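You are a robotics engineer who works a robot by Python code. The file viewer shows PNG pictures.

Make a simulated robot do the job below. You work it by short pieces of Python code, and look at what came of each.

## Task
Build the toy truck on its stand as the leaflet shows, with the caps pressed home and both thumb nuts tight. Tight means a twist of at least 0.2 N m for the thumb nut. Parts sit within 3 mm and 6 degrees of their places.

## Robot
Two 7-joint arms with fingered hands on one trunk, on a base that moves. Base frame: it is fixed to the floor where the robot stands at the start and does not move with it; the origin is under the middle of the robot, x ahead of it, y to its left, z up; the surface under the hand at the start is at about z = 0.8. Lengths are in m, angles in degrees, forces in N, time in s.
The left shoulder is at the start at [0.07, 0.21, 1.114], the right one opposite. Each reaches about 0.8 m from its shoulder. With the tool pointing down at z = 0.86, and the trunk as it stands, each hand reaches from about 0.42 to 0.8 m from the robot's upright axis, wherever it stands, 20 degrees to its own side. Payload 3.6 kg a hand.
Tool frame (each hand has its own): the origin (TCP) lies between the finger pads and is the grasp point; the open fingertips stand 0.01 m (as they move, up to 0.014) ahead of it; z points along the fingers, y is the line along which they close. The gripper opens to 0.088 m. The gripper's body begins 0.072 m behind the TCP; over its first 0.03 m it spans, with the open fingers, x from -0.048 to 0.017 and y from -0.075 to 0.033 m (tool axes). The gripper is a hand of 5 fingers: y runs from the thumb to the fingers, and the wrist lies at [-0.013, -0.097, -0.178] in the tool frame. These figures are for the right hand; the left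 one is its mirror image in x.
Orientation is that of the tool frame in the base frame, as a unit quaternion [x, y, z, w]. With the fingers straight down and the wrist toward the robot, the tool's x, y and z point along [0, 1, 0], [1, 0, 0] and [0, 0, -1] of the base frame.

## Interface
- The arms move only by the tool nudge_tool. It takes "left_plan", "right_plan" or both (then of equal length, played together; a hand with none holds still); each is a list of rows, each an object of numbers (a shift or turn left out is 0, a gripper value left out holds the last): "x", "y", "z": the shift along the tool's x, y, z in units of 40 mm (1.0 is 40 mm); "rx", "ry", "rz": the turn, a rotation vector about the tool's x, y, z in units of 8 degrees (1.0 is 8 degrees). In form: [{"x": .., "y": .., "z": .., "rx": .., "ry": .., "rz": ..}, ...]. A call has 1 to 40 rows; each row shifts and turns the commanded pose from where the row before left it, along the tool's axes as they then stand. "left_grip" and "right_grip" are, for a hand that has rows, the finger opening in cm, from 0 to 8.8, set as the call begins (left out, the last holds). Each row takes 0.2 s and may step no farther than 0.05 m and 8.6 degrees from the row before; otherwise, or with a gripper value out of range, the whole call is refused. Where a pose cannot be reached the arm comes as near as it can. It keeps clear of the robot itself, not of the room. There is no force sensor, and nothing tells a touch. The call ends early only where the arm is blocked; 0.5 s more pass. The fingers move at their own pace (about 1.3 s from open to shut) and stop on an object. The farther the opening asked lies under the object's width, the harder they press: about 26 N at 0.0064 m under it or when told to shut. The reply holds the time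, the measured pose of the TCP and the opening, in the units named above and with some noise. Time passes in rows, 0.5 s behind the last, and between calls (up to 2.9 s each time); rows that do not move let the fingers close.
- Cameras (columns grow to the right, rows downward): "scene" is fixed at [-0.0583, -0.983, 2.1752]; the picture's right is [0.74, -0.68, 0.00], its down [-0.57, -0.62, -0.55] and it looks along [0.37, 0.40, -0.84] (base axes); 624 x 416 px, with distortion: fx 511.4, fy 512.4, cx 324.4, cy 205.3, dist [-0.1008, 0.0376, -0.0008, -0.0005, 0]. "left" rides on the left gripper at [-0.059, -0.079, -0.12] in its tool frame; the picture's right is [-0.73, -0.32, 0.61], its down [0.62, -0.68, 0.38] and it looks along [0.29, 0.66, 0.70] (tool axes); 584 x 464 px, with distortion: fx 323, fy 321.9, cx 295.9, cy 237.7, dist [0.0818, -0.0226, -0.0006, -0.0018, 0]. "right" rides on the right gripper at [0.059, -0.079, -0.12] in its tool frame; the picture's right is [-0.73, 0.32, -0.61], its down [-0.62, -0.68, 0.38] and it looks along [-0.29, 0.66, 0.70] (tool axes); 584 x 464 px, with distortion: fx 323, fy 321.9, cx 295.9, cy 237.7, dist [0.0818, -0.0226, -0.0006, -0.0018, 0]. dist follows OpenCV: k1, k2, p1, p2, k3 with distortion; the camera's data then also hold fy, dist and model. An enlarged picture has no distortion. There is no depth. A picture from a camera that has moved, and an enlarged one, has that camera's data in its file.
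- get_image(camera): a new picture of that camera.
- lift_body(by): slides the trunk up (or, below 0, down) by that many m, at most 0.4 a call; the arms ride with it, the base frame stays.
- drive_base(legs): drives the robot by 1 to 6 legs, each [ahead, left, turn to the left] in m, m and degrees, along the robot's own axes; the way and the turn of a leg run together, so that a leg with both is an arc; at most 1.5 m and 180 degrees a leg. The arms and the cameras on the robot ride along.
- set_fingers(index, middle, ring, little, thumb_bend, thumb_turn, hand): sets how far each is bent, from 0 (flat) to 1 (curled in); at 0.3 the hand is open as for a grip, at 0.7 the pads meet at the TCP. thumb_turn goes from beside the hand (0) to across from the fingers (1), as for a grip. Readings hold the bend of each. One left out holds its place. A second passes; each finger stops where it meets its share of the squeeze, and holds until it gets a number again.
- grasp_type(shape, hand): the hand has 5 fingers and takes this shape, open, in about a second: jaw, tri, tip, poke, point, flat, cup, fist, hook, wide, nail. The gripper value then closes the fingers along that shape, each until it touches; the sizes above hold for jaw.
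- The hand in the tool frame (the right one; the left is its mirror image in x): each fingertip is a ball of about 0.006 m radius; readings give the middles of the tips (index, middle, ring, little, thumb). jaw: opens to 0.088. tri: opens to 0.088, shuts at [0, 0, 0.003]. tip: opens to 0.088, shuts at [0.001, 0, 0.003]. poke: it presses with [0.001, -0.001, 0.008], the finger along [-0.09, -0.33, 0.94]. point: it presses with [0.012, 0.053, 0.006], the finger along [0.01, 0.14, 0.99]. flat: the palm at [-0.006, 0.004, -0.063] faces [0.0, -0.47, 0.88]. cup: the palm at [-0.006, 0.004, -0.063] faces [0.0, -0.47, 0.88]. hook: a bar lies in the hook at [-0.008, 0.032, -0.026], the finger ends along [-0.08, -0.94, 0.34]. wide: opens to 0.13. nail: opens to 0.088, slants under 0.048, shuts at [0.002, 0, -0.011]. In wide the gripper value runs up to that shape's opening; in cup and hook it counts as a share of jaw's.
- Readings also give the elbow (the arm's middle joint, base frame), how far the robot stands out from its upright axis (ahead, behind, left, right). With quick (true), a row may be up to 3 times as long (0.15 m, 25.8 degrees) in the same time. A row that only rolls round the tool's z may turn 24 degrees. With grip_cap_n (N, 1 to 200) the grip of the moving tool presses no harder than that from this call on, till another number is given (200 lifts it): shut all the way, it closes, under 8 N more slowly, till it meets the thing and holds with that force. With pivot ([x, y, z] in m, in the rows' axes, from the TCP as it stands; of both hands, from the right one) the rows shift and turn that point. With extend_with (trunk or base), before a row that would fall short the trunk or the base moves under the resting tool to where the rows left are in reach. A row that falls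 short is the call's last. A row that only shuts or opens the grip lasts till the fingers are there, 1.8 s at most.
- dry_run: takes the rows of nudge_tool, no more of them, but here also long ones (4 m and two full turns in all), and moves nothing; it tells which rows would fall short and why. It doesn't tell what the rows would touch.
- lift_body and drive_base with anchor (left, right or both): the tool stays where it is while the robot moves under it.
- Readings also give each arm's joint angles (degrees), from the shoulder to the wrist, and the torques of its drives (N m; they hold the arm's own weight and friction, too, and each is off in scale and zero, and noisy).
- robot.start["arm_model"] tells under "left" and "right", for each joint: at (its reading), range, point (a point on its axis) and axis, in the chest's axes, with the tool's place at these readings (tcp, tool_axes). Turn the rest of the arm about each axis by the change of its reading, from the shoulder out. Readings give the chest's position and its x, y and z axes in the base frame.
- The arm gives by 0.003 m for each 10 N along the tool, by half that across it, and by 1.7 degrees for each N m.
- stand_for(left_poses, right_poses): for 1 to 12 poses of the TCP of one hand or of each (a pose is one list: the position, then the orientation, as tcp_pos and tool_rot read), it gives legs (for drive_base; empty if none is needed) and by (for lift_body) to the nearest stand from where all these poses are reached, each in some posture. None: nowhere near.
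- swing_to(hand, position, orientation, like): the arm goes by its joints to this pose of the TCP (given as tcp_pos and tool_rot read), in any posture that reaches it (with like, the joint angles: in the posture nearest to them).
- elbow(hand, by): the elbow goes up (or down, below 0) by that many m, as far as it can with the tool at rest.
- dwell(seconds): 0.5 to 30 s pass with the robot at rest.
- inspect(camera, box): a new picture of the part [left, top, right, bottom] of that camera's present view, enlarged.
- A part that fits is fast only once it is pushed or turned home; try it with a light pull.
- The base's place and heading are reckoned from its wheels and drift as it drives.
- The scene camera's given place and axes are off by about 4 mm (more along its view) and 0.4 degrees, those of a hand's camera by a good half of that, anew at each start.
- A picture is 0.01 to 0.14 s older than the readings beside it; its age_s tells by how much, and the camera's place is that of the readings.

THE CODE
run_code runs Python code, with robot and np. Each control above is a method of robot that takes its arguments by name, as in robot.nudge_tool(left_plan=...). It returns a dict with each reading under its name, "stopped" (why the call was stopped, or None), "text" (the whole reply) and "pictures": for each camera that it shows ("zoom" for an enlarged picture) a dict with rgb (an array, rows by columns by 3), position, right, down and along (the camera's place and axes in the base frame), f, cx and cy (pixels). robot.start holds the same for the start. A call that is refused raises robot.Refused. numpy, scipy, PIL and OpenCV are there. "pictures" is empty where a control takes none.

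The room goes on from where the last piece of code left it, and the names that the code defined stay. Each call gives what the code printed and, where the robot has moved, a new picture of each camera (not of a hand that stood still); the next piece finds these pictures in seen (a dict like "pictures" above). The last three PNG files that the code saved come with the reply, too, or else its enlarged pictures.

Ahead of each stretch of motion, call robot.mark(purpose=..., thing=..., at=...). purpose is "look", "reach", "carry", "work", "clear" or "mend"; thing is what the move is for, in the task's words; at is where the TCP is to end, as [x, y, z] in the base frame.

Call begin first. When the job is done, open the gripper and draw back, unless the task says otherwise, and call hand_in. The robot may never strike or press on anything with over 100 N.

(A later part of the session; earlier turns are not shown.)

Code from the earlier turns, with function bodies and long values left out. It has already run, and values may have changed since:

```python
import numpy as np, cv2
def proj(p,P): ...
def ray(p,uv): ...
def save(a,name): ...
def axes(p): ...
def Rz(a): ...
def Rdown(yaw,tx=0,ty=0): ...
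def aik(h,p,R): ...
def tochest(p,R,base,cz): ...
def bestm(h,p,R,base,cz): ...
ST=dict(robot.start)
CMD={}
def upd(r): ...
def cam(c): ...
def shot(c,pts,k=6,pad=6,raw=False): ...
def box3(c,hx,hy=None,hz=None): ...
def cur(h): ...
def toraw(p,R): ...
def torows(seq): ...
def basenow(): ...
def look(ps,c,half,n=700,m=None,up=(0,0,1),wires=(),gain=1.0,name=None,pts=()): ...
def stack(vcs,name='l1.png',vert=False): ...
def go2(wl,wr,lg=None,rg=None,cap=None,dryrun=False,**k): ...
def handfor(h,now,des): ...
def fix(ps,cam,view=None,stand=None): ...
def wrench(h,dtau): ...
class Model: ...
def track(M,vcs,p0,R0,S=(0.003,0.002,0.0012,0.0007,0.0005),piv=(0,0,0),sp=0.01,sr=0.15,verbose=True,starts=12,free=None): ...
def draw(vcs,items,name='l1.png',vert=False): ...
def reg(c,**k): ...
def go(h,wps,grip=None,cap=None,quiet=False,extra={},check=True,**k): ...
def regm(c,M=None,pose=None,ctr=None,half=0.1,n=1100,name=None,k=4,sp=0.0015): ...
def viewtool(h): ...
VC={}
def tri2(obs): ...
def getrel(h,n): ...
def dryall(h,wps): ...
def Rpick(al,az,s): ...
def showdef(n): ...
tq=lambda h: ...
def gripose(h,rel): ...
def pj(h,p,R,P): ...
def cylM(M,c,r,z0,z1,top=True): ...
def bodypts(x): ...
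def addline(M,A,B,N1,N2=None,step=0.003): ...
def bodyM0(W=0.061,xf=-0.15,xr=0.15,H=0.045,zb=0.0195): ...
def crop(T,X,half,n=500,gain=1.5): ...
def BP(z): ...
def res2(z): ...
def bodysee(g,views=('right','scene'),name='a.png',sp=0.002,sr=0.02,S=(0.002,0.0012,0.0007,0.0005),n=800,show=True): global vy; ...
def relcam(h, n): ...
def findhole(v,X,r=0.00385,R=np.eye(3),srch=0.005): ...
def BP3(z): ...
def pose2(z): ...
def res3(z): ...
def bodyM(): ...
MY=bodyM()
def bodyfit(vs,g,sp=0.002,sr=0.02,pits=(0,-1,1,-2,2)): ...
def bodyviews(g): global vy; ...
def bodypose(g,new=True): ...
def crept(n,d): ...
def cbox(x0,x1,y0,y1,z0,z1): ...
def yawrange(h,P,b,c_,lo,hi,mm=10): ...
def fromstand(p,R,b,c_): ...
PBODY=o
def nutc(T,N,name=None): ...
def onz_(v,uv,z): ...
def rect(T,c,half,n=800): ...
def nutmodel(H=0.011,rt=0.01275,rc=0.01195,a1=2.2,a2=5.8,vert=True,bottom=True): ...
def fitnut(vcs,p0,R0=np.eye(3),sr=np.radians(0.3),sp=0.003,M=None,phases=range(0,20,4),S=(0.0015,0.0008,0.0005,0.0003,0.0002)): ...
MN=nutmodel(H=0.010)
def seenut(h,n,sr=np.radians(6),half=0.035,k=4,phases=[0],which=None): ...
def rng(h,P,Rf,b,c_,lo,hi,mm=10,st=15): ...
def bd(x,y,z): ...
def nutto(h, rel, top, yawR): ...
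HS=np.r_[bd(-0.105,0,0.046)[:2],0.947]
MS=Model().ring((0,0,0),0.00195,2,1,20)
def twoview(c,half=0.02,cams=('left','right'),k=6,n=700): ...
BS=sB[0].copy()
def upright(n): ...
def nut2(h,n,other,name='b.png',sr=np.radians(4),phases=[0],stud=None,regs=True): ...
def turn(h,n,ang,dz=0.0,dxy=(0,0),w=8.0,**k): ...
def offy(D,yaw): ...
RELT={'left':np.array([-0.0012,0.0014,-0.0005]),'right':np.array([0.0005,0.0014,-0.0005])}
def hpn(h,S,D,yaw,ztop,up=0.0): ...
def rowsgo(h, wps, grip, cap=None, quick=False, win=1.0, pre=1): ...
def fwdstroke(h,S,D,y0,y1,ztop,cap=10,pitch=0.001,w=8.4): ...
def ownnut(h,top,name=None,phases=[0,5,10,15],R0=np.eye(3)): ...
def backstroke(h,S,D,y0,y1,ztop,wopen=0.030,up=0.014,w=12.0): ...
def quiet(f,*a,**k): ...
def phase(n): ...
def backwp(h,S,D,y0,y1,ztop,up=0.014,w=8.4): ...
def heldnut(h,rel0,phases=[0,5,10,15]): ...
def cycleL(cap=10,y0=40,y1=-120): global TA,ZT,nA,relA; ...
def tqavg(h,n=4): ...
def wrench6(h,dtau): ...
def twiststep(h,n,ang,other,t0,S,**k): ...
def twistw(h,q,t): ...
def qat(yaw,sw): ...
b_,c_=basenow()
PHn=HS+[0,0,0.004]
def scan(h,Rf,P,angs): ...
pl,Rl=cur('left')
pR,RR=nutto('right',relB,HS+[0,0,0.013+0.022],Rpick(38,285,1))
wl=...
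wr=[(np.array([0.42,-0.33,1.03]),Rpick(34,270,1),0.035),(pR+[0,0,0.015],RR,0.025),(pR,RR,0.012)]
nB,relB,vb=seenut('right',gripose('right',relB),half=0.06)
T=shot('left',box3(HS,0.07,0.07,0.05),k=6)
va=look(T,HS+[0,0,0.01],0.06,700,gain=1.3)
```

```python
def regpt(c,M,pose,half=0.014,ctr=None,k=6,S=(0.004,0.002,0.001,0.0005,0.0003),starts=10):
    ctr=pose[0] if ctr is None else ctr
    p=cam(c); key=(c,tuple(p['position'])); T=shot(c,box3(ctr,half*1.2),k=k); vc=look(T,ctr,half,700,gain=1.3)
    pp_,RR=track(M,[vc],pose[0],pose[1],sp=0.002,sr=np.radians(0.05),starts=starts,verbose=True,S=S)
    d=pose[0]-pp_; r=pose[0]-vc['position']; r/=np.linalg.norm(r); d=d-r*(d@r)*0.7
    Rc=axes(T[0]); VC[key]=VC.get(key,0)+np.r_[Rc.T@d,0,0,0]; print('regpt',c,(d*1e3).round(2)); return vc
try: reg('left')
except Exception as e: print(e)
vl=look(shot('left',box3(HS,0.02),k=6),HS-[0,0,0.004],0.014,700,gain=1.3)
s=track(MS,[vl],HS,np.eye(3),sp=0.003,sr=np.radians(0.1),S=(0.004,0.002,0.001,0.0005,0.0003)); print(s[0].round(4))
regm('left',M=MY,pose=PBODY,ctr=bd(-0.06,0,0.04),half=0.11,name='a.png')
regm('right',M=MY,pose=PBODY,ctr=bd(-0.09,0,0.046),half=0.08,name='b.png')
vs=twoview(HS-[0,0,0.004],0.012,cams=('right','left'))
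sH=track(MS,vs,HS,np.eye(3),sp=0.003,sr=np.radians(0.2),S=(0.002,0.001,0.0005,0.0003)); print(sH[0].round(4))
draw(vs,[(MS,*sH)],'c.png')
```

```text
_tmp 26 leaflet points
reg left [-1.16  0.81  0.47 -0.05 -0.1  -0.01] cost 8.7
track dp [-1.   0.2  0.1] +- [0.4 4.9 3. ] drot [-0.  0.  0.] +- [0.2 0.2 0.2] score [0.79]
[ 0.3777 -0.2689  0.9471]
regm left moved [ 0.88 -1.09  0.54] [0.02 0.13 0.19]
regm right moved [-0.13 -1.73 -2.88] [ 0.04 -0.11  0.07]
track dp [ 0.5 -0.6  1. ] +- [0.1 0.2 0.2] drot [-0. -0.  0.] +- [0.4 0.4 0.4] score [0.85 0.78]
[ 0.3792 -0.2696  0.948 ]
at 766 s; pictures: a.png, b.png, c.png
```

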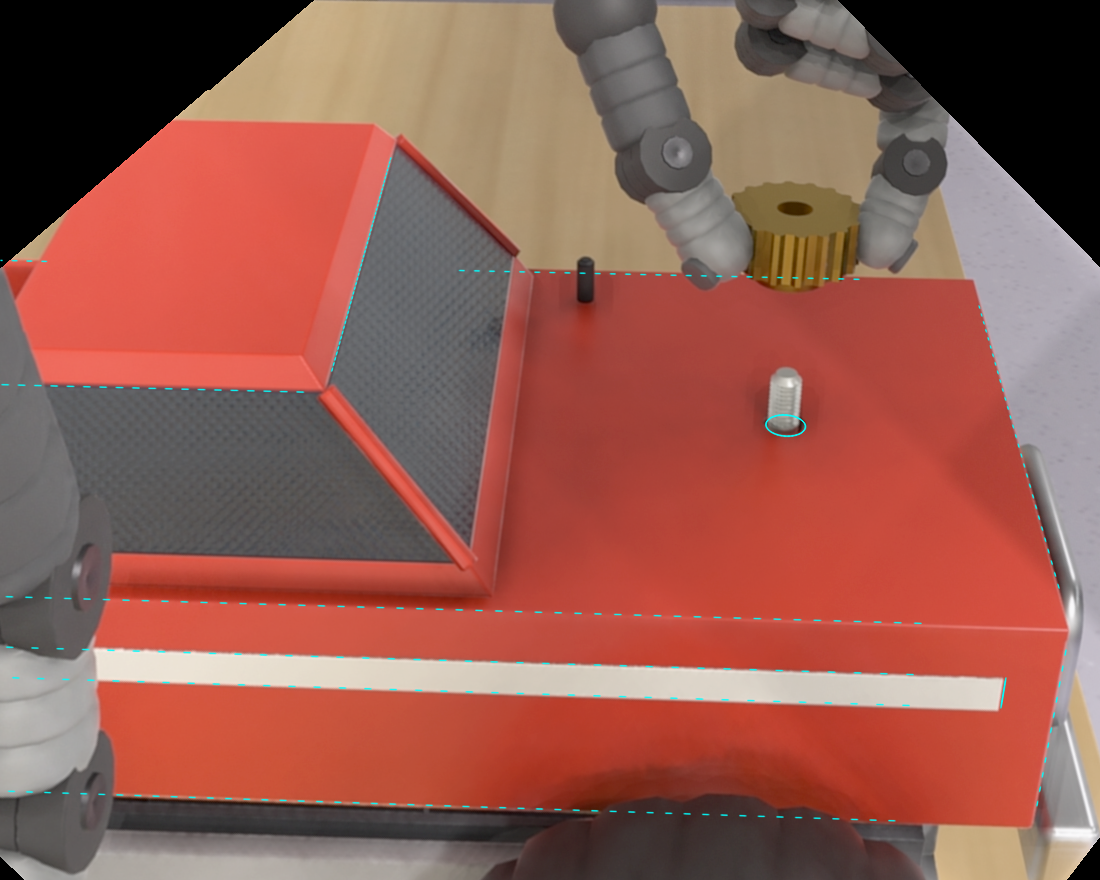

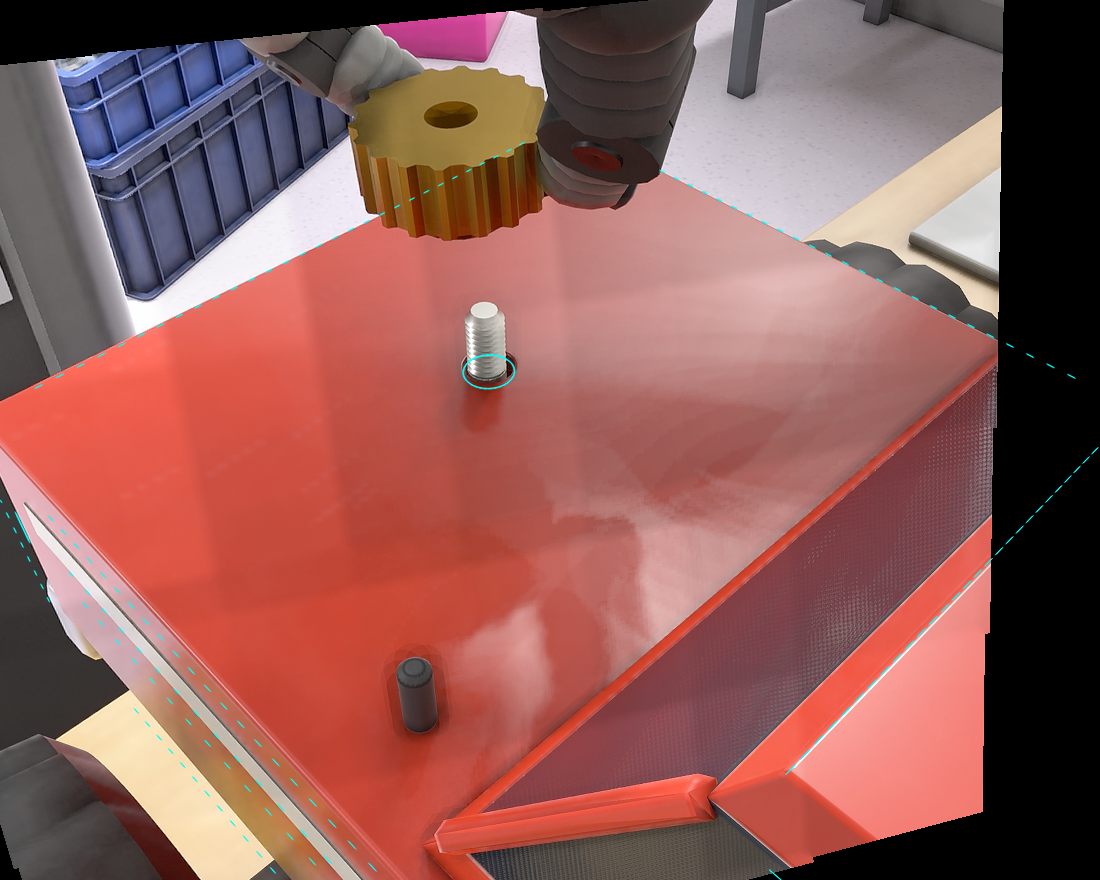

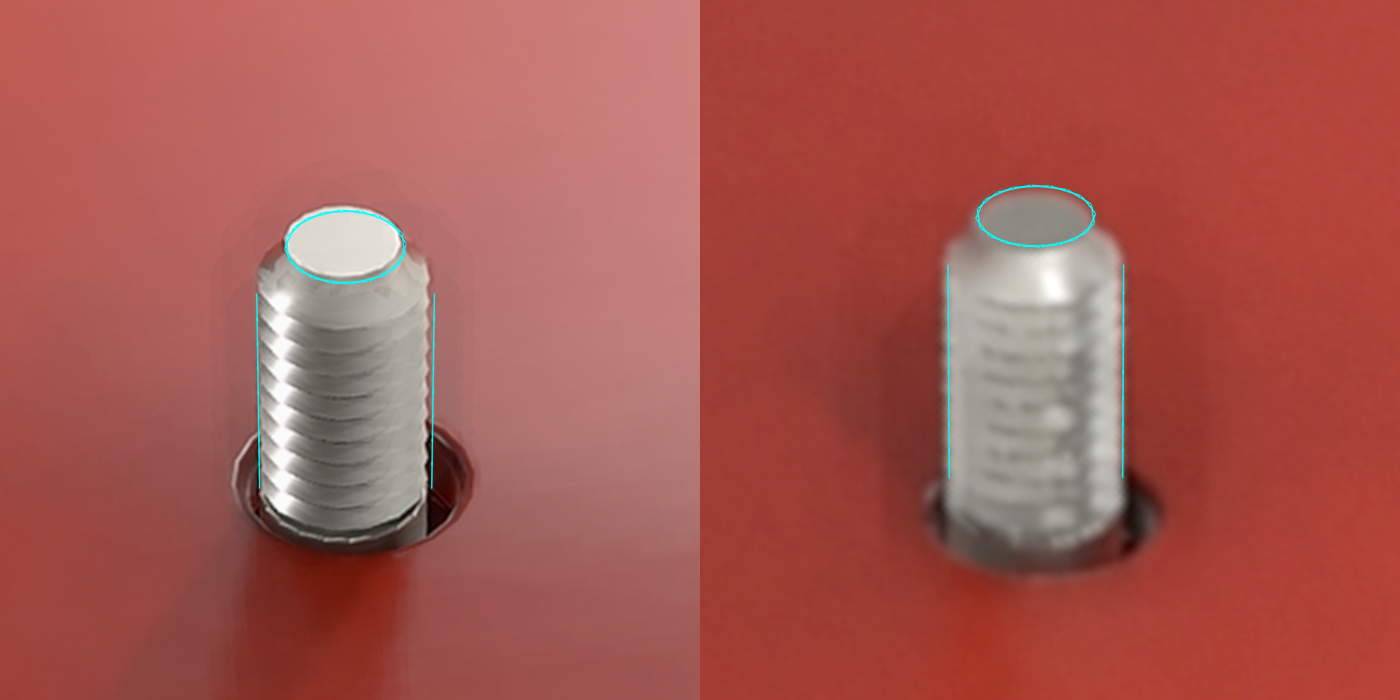

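```python
HS=sH[0].copy()
g=gripose('right',relB)
nB,relB=nut2('right',g,('left',),stud=HS,regs=False)
print((cur('right')[0]-viewtool('right'))*1e3)
des=(HS+[0,0,0.013+0.0025],upright(nB))
p,R=handfor('right',nB,des)
go('right',[(p+[0,0,0.008],R,0.008),(p,R,0.004)],cap=12)
def reghood(pic=False):
    regm('left',M=MY,pose=PBODY,ctr=bd(-0.06,0,0.04),half=0.11)
    regm('right',M=MY,pose=PBODY,ctr=bd(-0.09,0,0.046),half=0.08,name='a.png' if pic else None)
reghood()
nB,relB=nut2('right',des,('left',),stud=HS,regs=False); t0R=tq('right')
```

```text
track dp [-0.4  0.1 -0.4] +- [0.2 0.2 0.2] drot [ 0.7 -0.2 -2.1] +- [0.6 0.6 0.7] score [0.77 0.13]
nut bottom - stud tip mm [-2.09 -1.6  17.73] tilt [-0.9 -2.5] rib phase 113.5
rel [ 2.   0.8 -1.2] [-0.478  0.04  -0.877] w 0.0201
[0.9332 1.7956 3.0476]
right t 767.5 at [ 0.3797 -0.2623  0.9651] err mm [-0.7  2.9 -1.3] deg [-0.35 -0.11 -0.33] grip 0.0197 q [76.2, 17.9, -110.6, 89.1, -53.4, 71.1, 33.3] cz 1.3347
regm left moved [-1.5  -3.49 -1.38] [-0.05  0.1   0.1 ]
regm right moved [ 0.75  0.73 -3.44] [-0.07  0.1   0.07]
track dp [0.9 1.  0.4] +- [0.2 0.2 0.2] drot [ 2.2 -1.4 -5.2] +- [1.  0.9 1. ] score [0.45 0.14]
nut bottom - stud tip mm [1.22 1.47 2.93] tilt [-1.5 -2.1] rib phase 108.3
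rel [ 4.1  0.5 -2.8] [-0.451  0.075 -0.889] w 0.0197
at 767 s; pictures: scene, right, b.png
```

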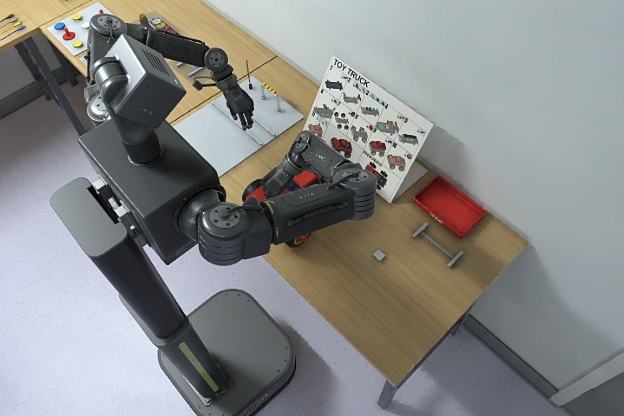

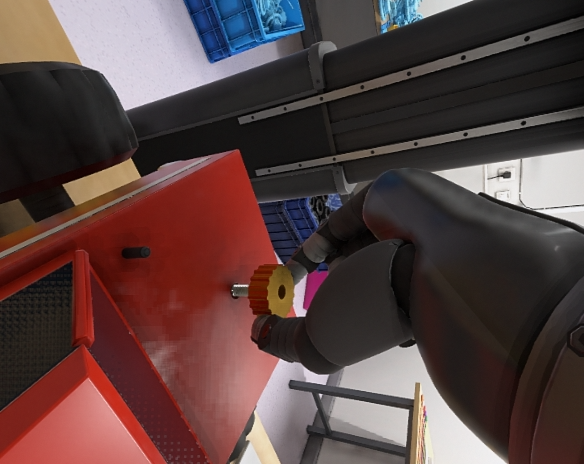

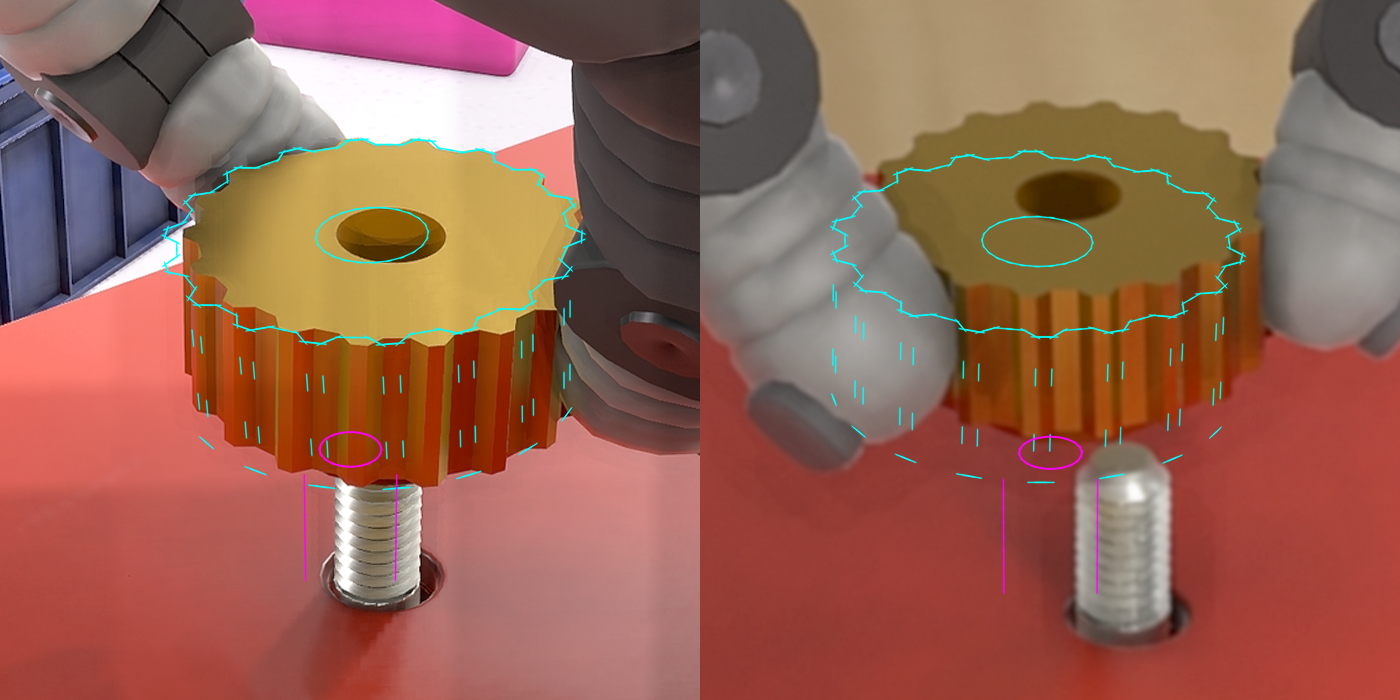

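```python
def search(M,vc,p,R,srch=0.007,st=0.0003):
    # brute-force shift across the ray for the best edge score
    d=p-vc['position']; d/=np.linalg.norm(d); e1=np.cross(d,[0,0,1.]); e1/=np.linalg.norm(e1); e2=np.cross(d,e1)
    mpp=np.linalg.norm(p-vc['position'])/vc['f']; g=cv2.GaussianBlur(np.log(vc['rgb'].astype(np.float32)+25),(0,0),max(1,0.0002/mpp))
    gx=cv2.Sobel(g,cv2.CV_32F,1,0)/8/mpp*0.0003; gy=cv2.Sobel(g,cv2.CV_32F,0,1)/8/mpp*0.0003
    P,T=M.samples(R.T@(vc['position']-p)); Pw=P@R.T+p; uv=proj(vc,Pw); t=proj(vc,Pw+T@R.T*1e-4)-uv; t/=np.linalg.norm(t,axis=1,keepdims=True); n=np.c_[-t[:,1],t[:,0]]
    a=np.arange(-srch,srch+1e-9,st); G=np.stack(np.meshgrid(a,a),-1).reshape(-1,2); duv=proj(vc,p+G[:,:1]*e1+G[:,1:]*e2)-proj(vc,p)
    Q=(uv[None]+duv[:,None]).astype(np.float32)
    ax=cv2.remap(gx,Q[...,0],Q[...,1],cv2.INTER_LINEAR); ay=cv2.remap(gy,Q[...,0],Q[...,1],cv2.INTER_LINEAR)
    gn=np.linalg.norm(ax*n[None,:,:1]+ay*n[None,:,1:],axis=-1); gt=np.linalg.norm(ax*t[None,:,:1]+ay*t[None,:,1:],axis=-1)
    e=np.maximum(gn-1.5*gt,0); s=(e/(e+0.08)).mean(1); k=s.argmax(); return p+G[k,0]*e1+G[k,1]*e2,s[k]
def regpt(c,M,pose,half=0.018,ctr=None,k=6,srch=0.007,reset=True):
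    ctr=pose[0] if ctr is None else ctr
    p=cam(c); key=(c,tuple(p['position']))
    if reset: VC.pop(key,None)
    T=shot(c,box3(ctr,half*1.2),k=k); vc=look(T,ctr,half,700,gain=1.3)
    p1,s=search(M,vc,pose[0],pose[1],srch)
    pp_,RR=track(M,[vc],p1,pose[1],sp=0.0005,sr=np.radians(0.02),starts=1,verbose=False,S=(0.0006,0.0004,0.0003))
    d=pose[0]-pp_; r=pose[0]-vc['position']; r/=np.linalg.norm(r); d=d-r*(d@r)
    Rc=axes(T[0]); VC[key]=VC.get(key,0)+np.r_[Rc.T@d,0,0,0]; print('regpt',c,(d*1e3).round(2),'score %.2f'%s); return vc
# the stud's lower half and the hole in the hood, which stay in sight under the nut
hz=bd(-0.105,0,0.046)[2]-HS[2]; hc=bd(-0.105,0,0.046)-HS+[0,0,0.0003]; print(hc)
MS2=Model(); MS2.tube((0,0,-0.0105),(0,0,-0.004),0.003,10); MS2.ring(tuple(hc),0.00385,2,1,24)
for c in ('right','left'): regpt(c,MS2,(HS,np.eye(3)),ctr=HS-[0,0,0.007])
def nutinit(top,cams,srch=0.007):
    vs=twoview(top,0.02,cams=cams); ob=[(v,findhole(v,top,r=0.0034,srch=srch)[0]) for v in vs]; X,e=tri2(ob); print('hole',((X-top)*1e3).round(1),e); return X
X=nutinit(des[0],('right','left'))
nB,relB=nut2('right',(X,des[1]),('left',),stud=HS,regs=False,phases=[0,5,10,15])
```

```text
[-0.0005  0.0006 -0.0117]
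regpt right [ 0.95 -2.13 -2.87] score 0.58
regpt left [ 3.65 -0.93  1.11] score 0.60
hole [ 3.5 -2.1  2.3] [np.float64(0.3), np.float64(0.3)]
track dp [ 0.  -0.2 -0. ] +- [0.1 0.1 0.1] drot [-0.8  0.8  2.3] +- [0.5 0.5 0.6] score [0.61 0.61]
nut bottom - stud tip mm [ 3.38 -2.5   4.78] tilt [0.8 0.8] rib phase 115.8
rel [ 4.4 -1.7 -4.5] [-0.487  0.023 -0.873] w 0.0197
at 767 s; pictures: b.png
```

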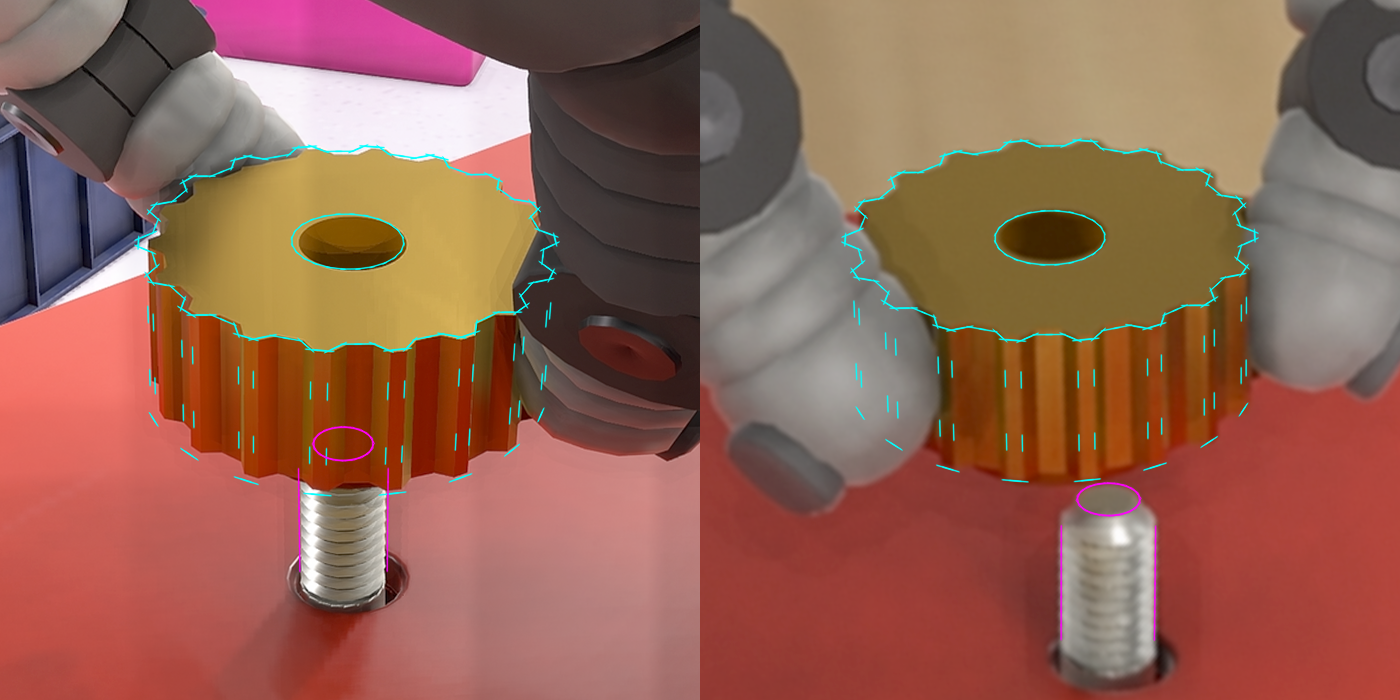

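```python
def hoodnut(n,phases=[0],cams=('right','left'),M=None,name='b.png'):
    M=MS2 if M is None else M
    for c in cams: quiet(regpt,c,M,(HS,np.eye(3)),ctr=HS-[0,0,0.007])
    X=quiet(nutinit,n[0],cams,0.005)
    return nut2('right',(X,n[1]),cams[1:],stud=HS,regs=False,phases=phases,name=name)
des=(HS+[0,0,0.013+0.002],upright(nB))
pc,Rc=cur('right'); Rd=des[1]@nB[1].T
go('right',[(pc+des[0]-nB[0],Rd@Rc,0.002)],check=False)
nB,relB=hoodnut(des); t0R=tq('right')
```

```text
right t 768.7 at [ 0.3787 -0.2618  0.9625] err mm [ 1.9  1.  -1.1] deg [-0.3   0.21 -0.24] grip 0.0197 q [75.8, 18.0, -110.7, 90.0, -54.2, 69.8, 33.4] cz 1.3347
track dp [ 0.  -0.2 -0. ] +- [0.1 0.1 0.1] drot [-0.2  0.1  0.2] +- [0.5 0.6 0.6] score [0.63 0.55]
nut bottom - stud tip mm [ 0.41 -0.17  1.98] tilt [0.1 0.2] rib phase 116.0
rel [ 4.3 -1.5 -4.2] [-0.491  0.02  -0.871] w 0.0197
at 769 s; pictures: scene, right, b.png
```

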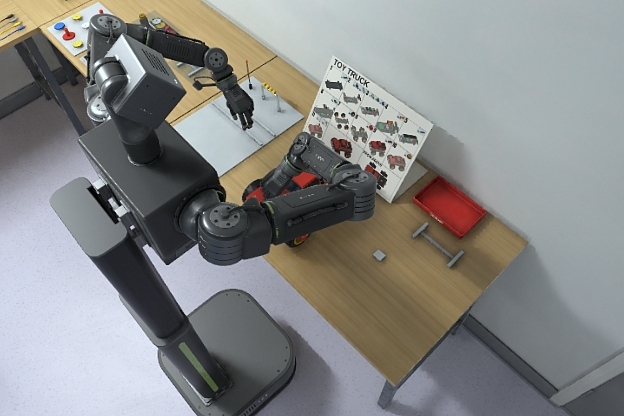

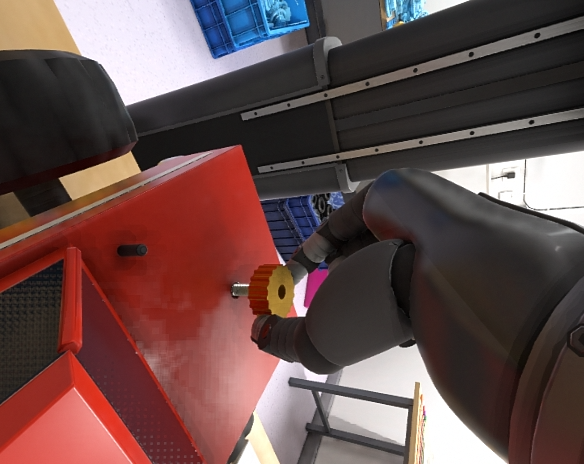

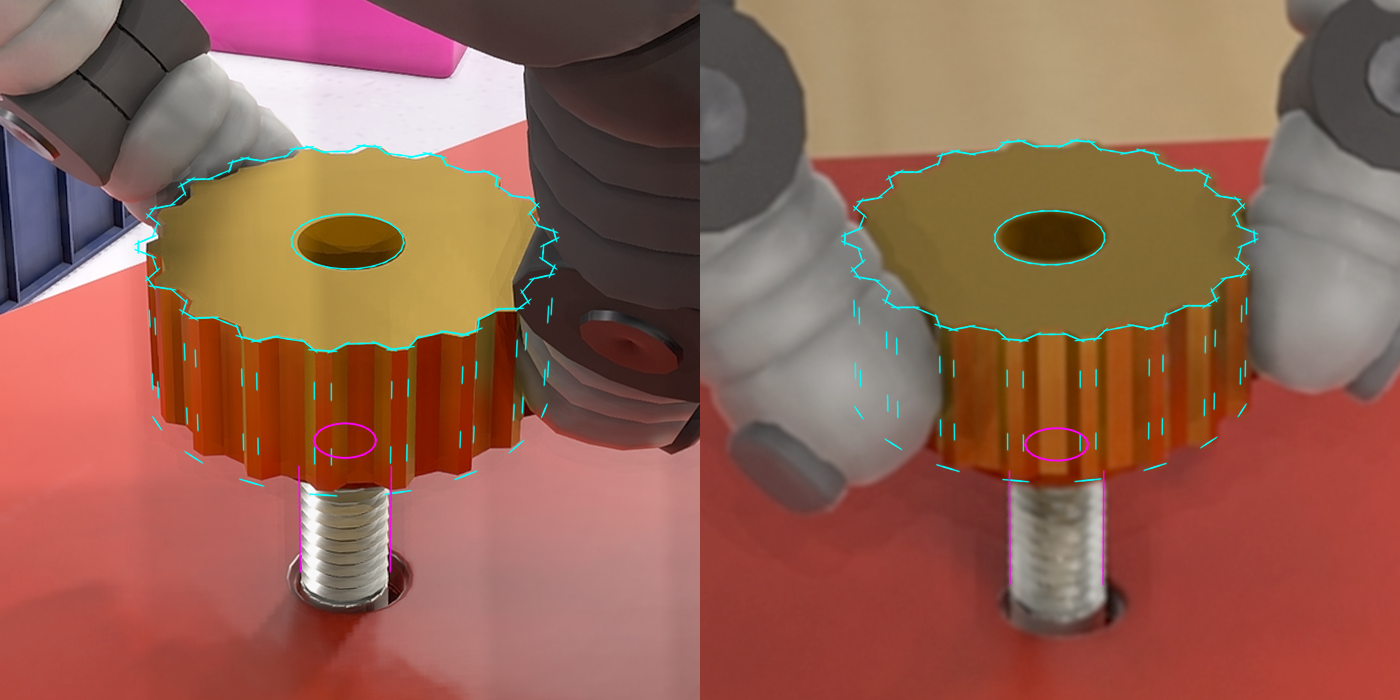

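```python
AP=bd(-0.0639,-0.0479,0.0557)
MP=Model(); MP.tube((0,0,-0.009),(0,0,-0.001),0.002,8); MP.ring((0,0,-0.0004),0.0017,2,1,16)
vs=twoview(AP-[0,0,0.004],0.012,cams=('right','left')); ob=[]
for v in vs:
    X,s=search(MP,v,AP,np.eye(3),0.005); ob.append((v,proj(v,X))); print((X-AP).round(4),s)
    draw([v],[(MP,X,np.eye(3))])
APL=ob[1][0]['position']+ray(ob[1][0],ob[1][1])/np.linalg.norm(ray(ob[1][0],ob[1][1]))*np.linalg.norm(AP-ob[1][0]['position'])
print(tri2(ob),APL); stack(vs,'a.png')
robot.mark(purpose='work',thing='thumb nut on the hood stud',at=[float(v) for v in toraw(cur('right')[0]-[0,0,0.01],cur('right')[1])[0]])
p,R=cur('right'); go('right',[(p+[-0.0003,0.0001,-0.0055],R,0.0015)],check=False); F=wrench('right',tq('right')-t0R); print('F',F)
if F[2]>-3:
    p,R=cur('right'); go('right',[(p+[0,0,-0.005],R,0.0015)],check=False); print('F',wrench('right',tq('right')-t0R))
def hoodL(n,phases=[0,5,10,15],name='b.png'):
    # the left view alone, tied to the antenna pin; the nut is taken to be on the stud's axis
    quiet(regpt,'left',MP,(APL,np.eye(3)),half=0.014,srch=0.006)
    v=look(shot('left',box3(n[0],0.028),k=6),n[0]-[0,0,0.006],0.024,700,gain=1.3)
    uv,s=findhole(v,n[0],r=0.0034,srch=0.004); d=ray(v,uv); X=v['position']+d*(HS[1]-v['position'][1])/d[1]
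    m=quiet(fitnut,[v],X,np.eye(3),sr=np.radians(0.5),sp=np.array([0.001,0.00005,0.001]),phases=phases)
    print('left view: nut x %.2f, bottom below tip %.2f mm, phase %.1f, hole score %.2f'%((m[0][0]-HS[0])*1e3,(HS[2]+0.013-m[0][2])*1e3,phase(m),s))
    draw([v],[(MN,*m)],name); return m,v
nB1,v=hoodL((HS+[0,0,0.013-0.007],nB[1]))
```

```text
[-0.0011  0.0007  0.001 ] 0.7480390393507363
[-0.0004 -0.0004  0.0007] 0.6932057536644309
(array([ 0.4201, -0.3156,  0.9468]), [np.float64(0.2), np.float64(0.2)]) [ 0.4204 -0.3166  0.9461]
right t 770.1 at [ 0.3768 -0.2617  0.9573] err mm [ 0.3  1.1 -0.8] deg [-0.32  0.18 -0.17] grip 0.0197 q [75.2, 17.7, -110.9, 89.1, -54.4, 69.7, 32.8] cz 1.3347
F [-0.  -0.1  0.5]
right t 771.5 at [ 0.3754 -0.2613  0.954 ] err mm [-1.1  1.5  0.9] deg [-0.32  0.18 -0.17] grip 0.0195 q [74.7, 17.5, -111.1, 88.7, -54.7, 69.5, 32.5] cz 1.3347
F [-0.5 -0.8 -0.8]
left view: nut x -0.21, bottom below tip 6.76 mm, phase 19.5, hole score 0.79
at 772 s; pictures: scene, right, l1.png, a.png, b.png
```

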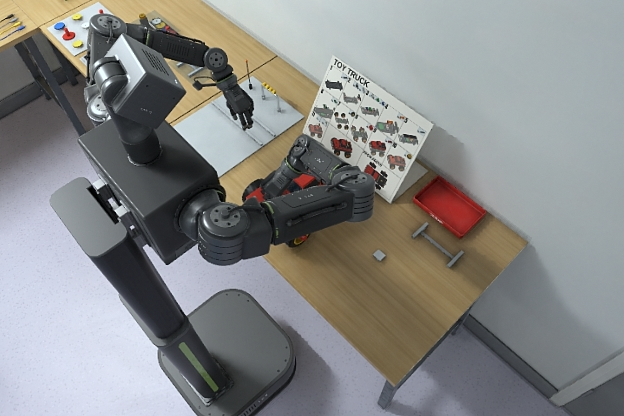

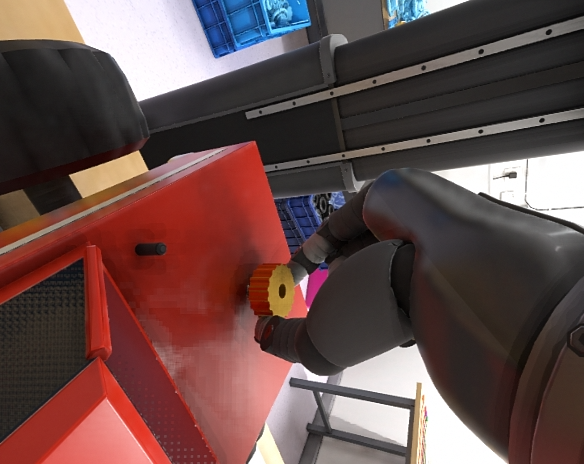

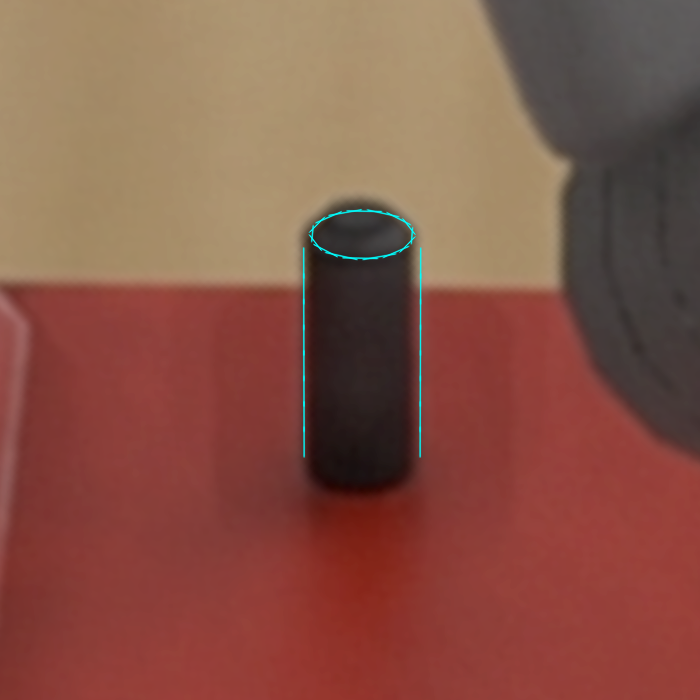

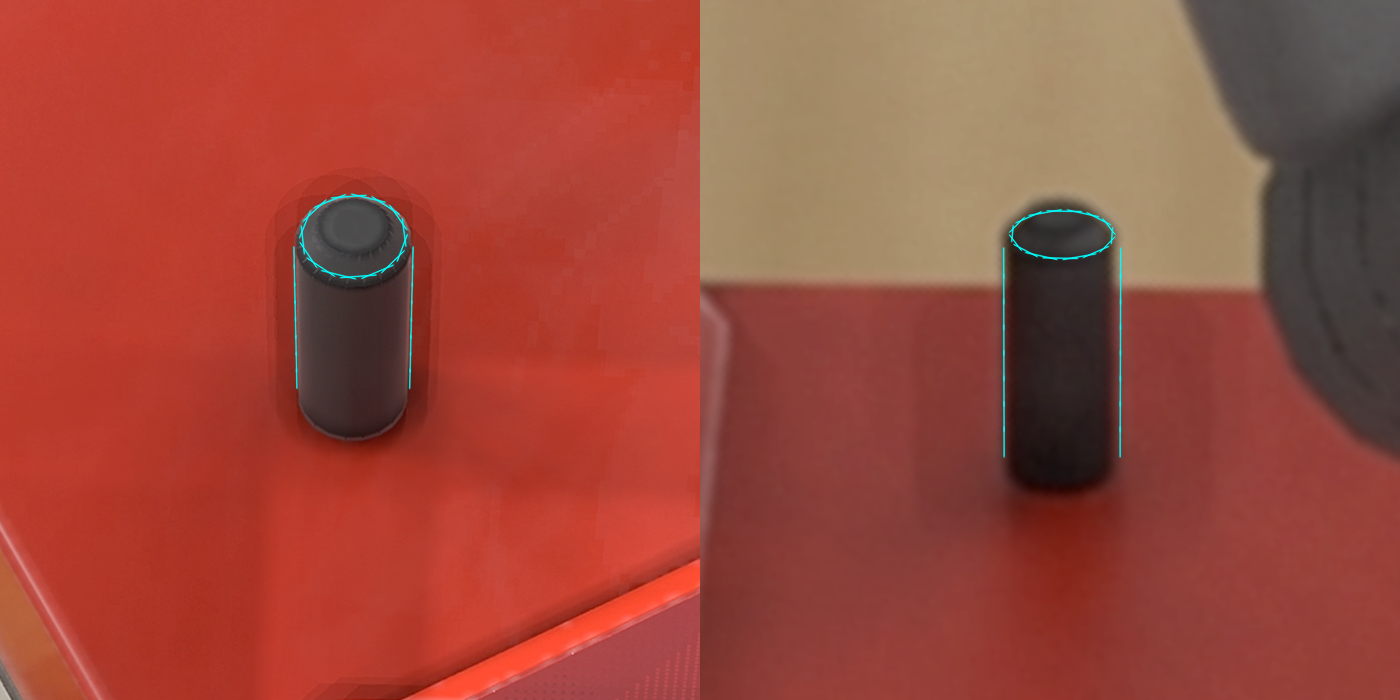

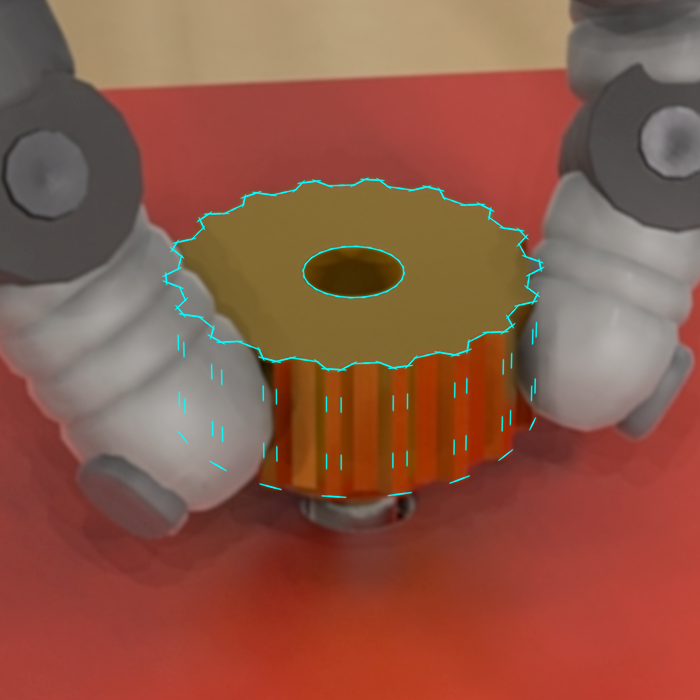

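```python
def drylong(h,keys,per=None):
    # keys: world poses; long rows, at most 40
    seq=[CMD[h]]+[toraw(*k[:2]) for k in keys]
    t=robot.dry_run(**{h+'_plan':torows(seq)})['text']; l=t.split('\n')[0]; return l[:230]
nB=nB1; n_,relB,_=heldnut('right',np.array([0.0025,0.0005,-0.0025])); print(relB[0]*1e3)
pc,Rc=cur('right'); cN=pc+Rc@relB[0]; print('pivot - HS',((cN-HS-[0,0,0.006])*1e3).round(1))
PT=HS+[0,0,0.006]
for tot,ya,yb in ((160,200,40),(160,190,30),(120,200,40),(90,200,40),(60,200,40),(160,170,20),(0,200,40)):
    K=[(pc,Rz(-a)@Rc) for a in np.linspace(0,tot,5)[1:]]; y=195-tot
    K+=[(PT+[0,0,0.02],Rdown(y))]+[(PT+[0,0,0.015],Rdown(a)) for a in np.linspace(y,ya,9)[1:]]+[(PT,Rdown(a)) for a in np.linspace(ya,yb,9)[1:]]+[(PT+[0,0,0.015],Rdown(a)) for a in np.linspace(yb,ya,9)[1:]]
    print(tot,ya,yb,drylong('right',K))
```

```text
track dp [ 0.7 -0.4 -0.4] +- [0.8 0.6 0.6] drot [ 0.1  0.  -0.4] +- [0.6 0.6 0.8] score [0.76]
[ 3.1863 -0.0926 -2.4102]
pivot - HS [-1.6  3.  -0.4]
160 200 40 right hand would fall short: row 4 (row 4: joint 2, 3, 6 at its end (1 is at the shoulder); short by 0.001 m and 4.0 degrees; another posture of the arm reaches the last pose; with extend_with the robot looks for a place from whic
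160 190 30 right hand would fall short: row 4 (row 4: joint 2, 3, 6 at its end (1 is at the shoulder); short by 0.001 m and 4.0 degrees; another posture of the arm reaches the last pose; with extend_with the robot looks for a place from whic
120 200 40 every row is in reach
90 200 40 every row is in reach
60 200 40 every row is in reach
160 170 20 right hand would fall short: row 4 (row 4: joint 2, 3, 6 at its end (1 is at the shoulder); short by 0.001 m and 4.0 degrees; another posture of the arm reaches the last pose; with extend_with the robot looks for a place from whic
0 200 40 every row is in reach
at 772 s; pictures: scene, c.png
```

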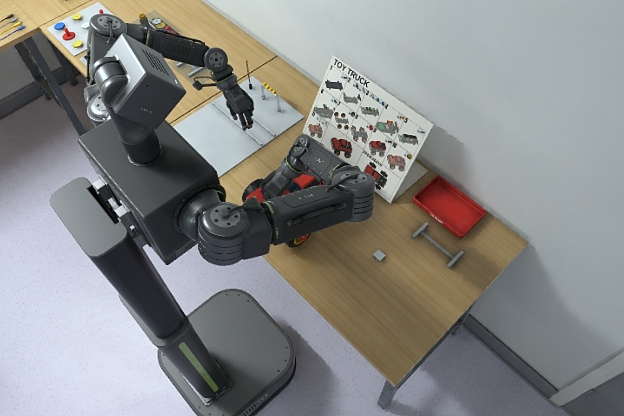

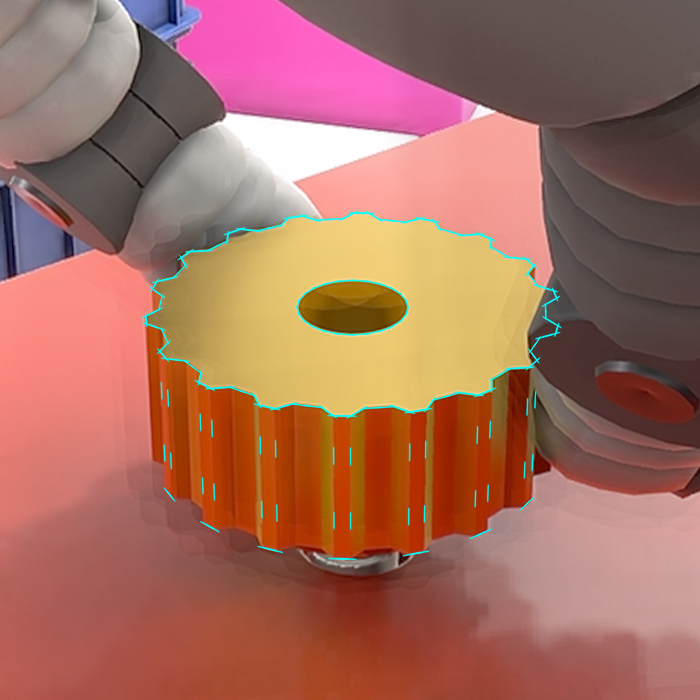

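```python
phB=phase(nB); TB=0
wp=[(cN+Rz(-a)@(pc-cN)+np.array([0.0005,-0.001,-0.0005])*a/90,Rz(-a)@Rc,0.02,8.0) for a in np.linspace(0,90,6)[1:]]
go('right',wp,win=1.0,cap=8)
print(tq('right'),ST['right_fingertips'])
n_,relB,_=heldnut('right',relB[0]); print(relB[0]*1e3,phase(n_))
nB,v=hoodL(nB)
```

```text
right t 774.7 at [ 0.3851 -0.2644  0.9533] err mm [3.2 2.1 0.7] deg [-0.01 -0.41 -0.37] grip 0.0138 q [94.0, 16.6, -145.1, 126.0, -19.1, -36.1, 66.9] cz 1.3288
[ 9.07 -1.46  1.92  3.34  0.06  1.14  0.35] [[0.0008, 0.0119, 0.0032], [-0.0071, -0.002, -0.0493], [-0.0206, -0.0033, -0.0551], [-0.0312, -0.0057, -0.0593], [-0.0012, -0.0109, 0.002]]
track dp [-2.  -1.8  0.9] +- [0.6 0.8 0.6] drot [ 0.1 -0.1  2.4] +- [0.5 0.6 0.7] score [0.74]
[ 4.8174 -1.2865 -4.4227] 2.352904688650955
left view: nut x 0.72, bottom below tip 9.93 mm, phase 3.6, hole score 0.45
at 775 s; pictures: scene, right, c.png, b.png
```

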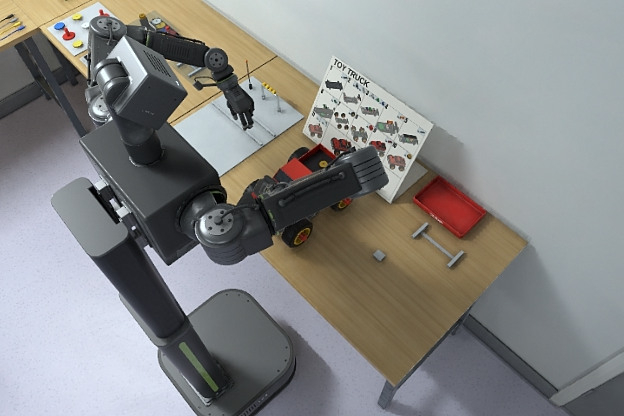

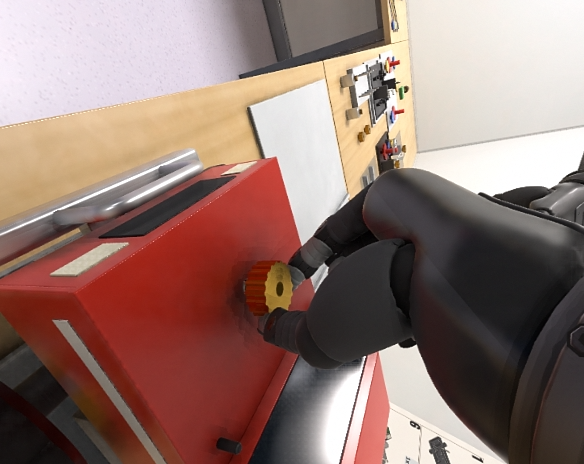

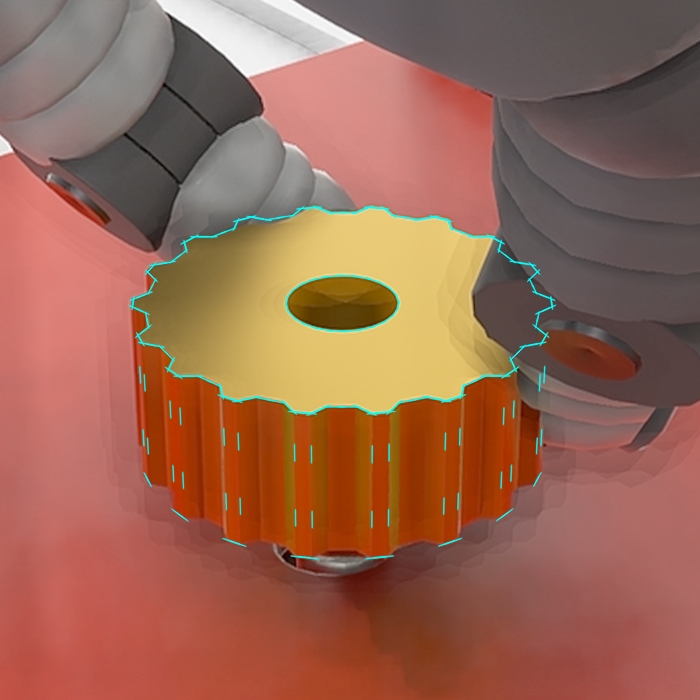

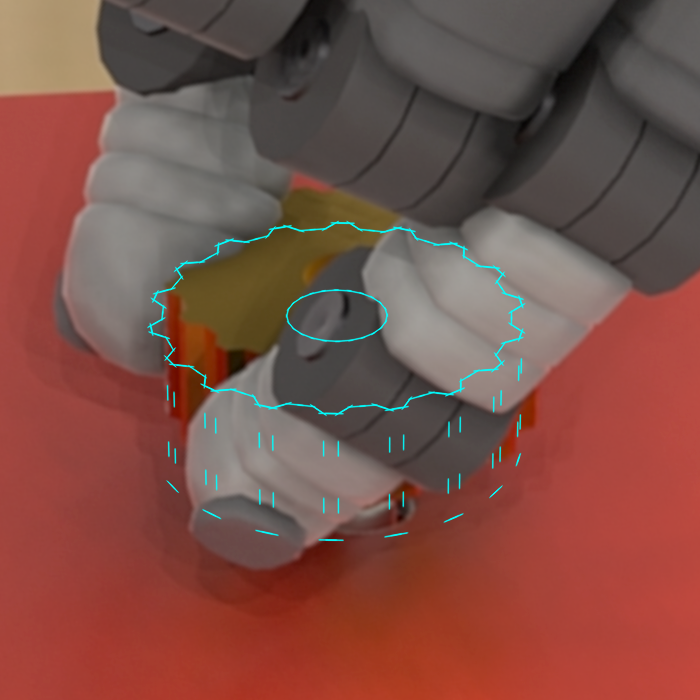

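```python
ZH=HS[2]+0.013-0.007; OFFR={200:(0,1.5,0),120:(-1.5,0,0),40:(-1.5,0,0)}
RELT['right']=np.array([0.0005,0.0014,-0.0003])
pc,Rc=cur('right')
wp=[(pc+[0,0,0.012],Rc,0.008),(*hpn('right',HS,OFFR,120,ZH,0.028),0.012,8.4)]
assert dryall('right',wp+[(*hpn('right',HS,OFFR,y,ZH,0.02),0.008,8.4) for y in (140,160,180,200)])
rowsgo('right',wp,0.034)
upd(robot.grasp_type(shape='tri',hand='right'))
wp=[(*hpn('right',HS,OFFR,y,ZH,u),0.008,8.4) for y,u in ((140,0.028),(160,0.026),(180,0.022),(200,0.014))]
assert dryall('right',wp)
rowsgo('right',wp,0.032,cap=10)
nB,v=hoodL((np.r_[HS[:2],ZH],nB[1]))
def freenut(h,top,phases=[0,5,10,15]):
    T=shot(h,box3(top,0.03),k=4); v=look(T,top-[0,0,0.004],0.024,700,gain=1.5); best=None
    for ph in (0,7,14):
        X,s=search(MN,v,top,Rz(ph),0.007,0.0004)
        if best is None or s>best[0]: best=(s,X,ph)
    n=quiet(fitnut,[v],best[1],Rz(best[2]),sr=np.radians(0.5),phases=[0,-4,4]); rel=getrel(h,n); draw([v],[(MN,*n)],'c.png'); return n,rel,best[0]
n_,relB,s=freenut('right',np.r_[HS[:2],ZH]); print('rel',(relB[0]*1e3).round(1),'phase',phase(n_),s,ST['right_fingertips'])
print('off',((cur('right')[0]+cur('right')[1]@relB[0]-np.r_[HS[:2],nB[0][2]])*1e3).round(1))
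```

```text
18 rows: every row is in reach | right fingertips at the last pose, as now bent (base frame): [[0.373, -0.269, 0.97], [0.384, -0.258, 1.022], [0.38, -0.244, 1.028], [0.379, -0.234, 1.032], [0.395, -0.26, 0.971]]
right t 777.8 at [ 0.3802 -0.2676  0.9816] err mm [ 1.4  3.  -0.1] deg [-0.22 -0.06 -0.35] grip 0.0356 q [107.4, 7.8, -145.7, 111.0, -2.6, 14.7, 72.1] cz 1.3305
12 rows: every row is in reach | right fingertips at the last pose, as now bent (base frame): [[0.342, -0.287, 0.964], [0.339, -0.273, 0.964], [0.383, -0.243, 1.014], [0.381, -0.234, 1.019], [0.432, -0.248, 0.966]]
right t 782.8 at [ 0.3794 -0.2652  0.9665] err mm [-0.9  2.  -1.2] deg [-0.48 -0.08 -0.3 ] grip 0.0316 q [89.0, -1.4, -124.7, 86.0, -53.4, 74.7, 52.5] cz 1.332
left view: nut x -0.29, bottom below tip 5.06 mm, phase 1.8, hole score 0.80
rel [ 1.   3.2 13.4] phase 1.847245114678194 0.4067022993803746 [[0.0073, 0.0222, 0.0029], [-0.0069, 0.0221, 0.0032], [-0.0209, -0.0063, -0.0454], [-0.0311, -0.0075, -0.0516], [-0.0007, -0.0223, 0.0021]]
off [-1.5  0.4 -1.6]
at 783 s; pictures: scene, right, b.png, c.png
```

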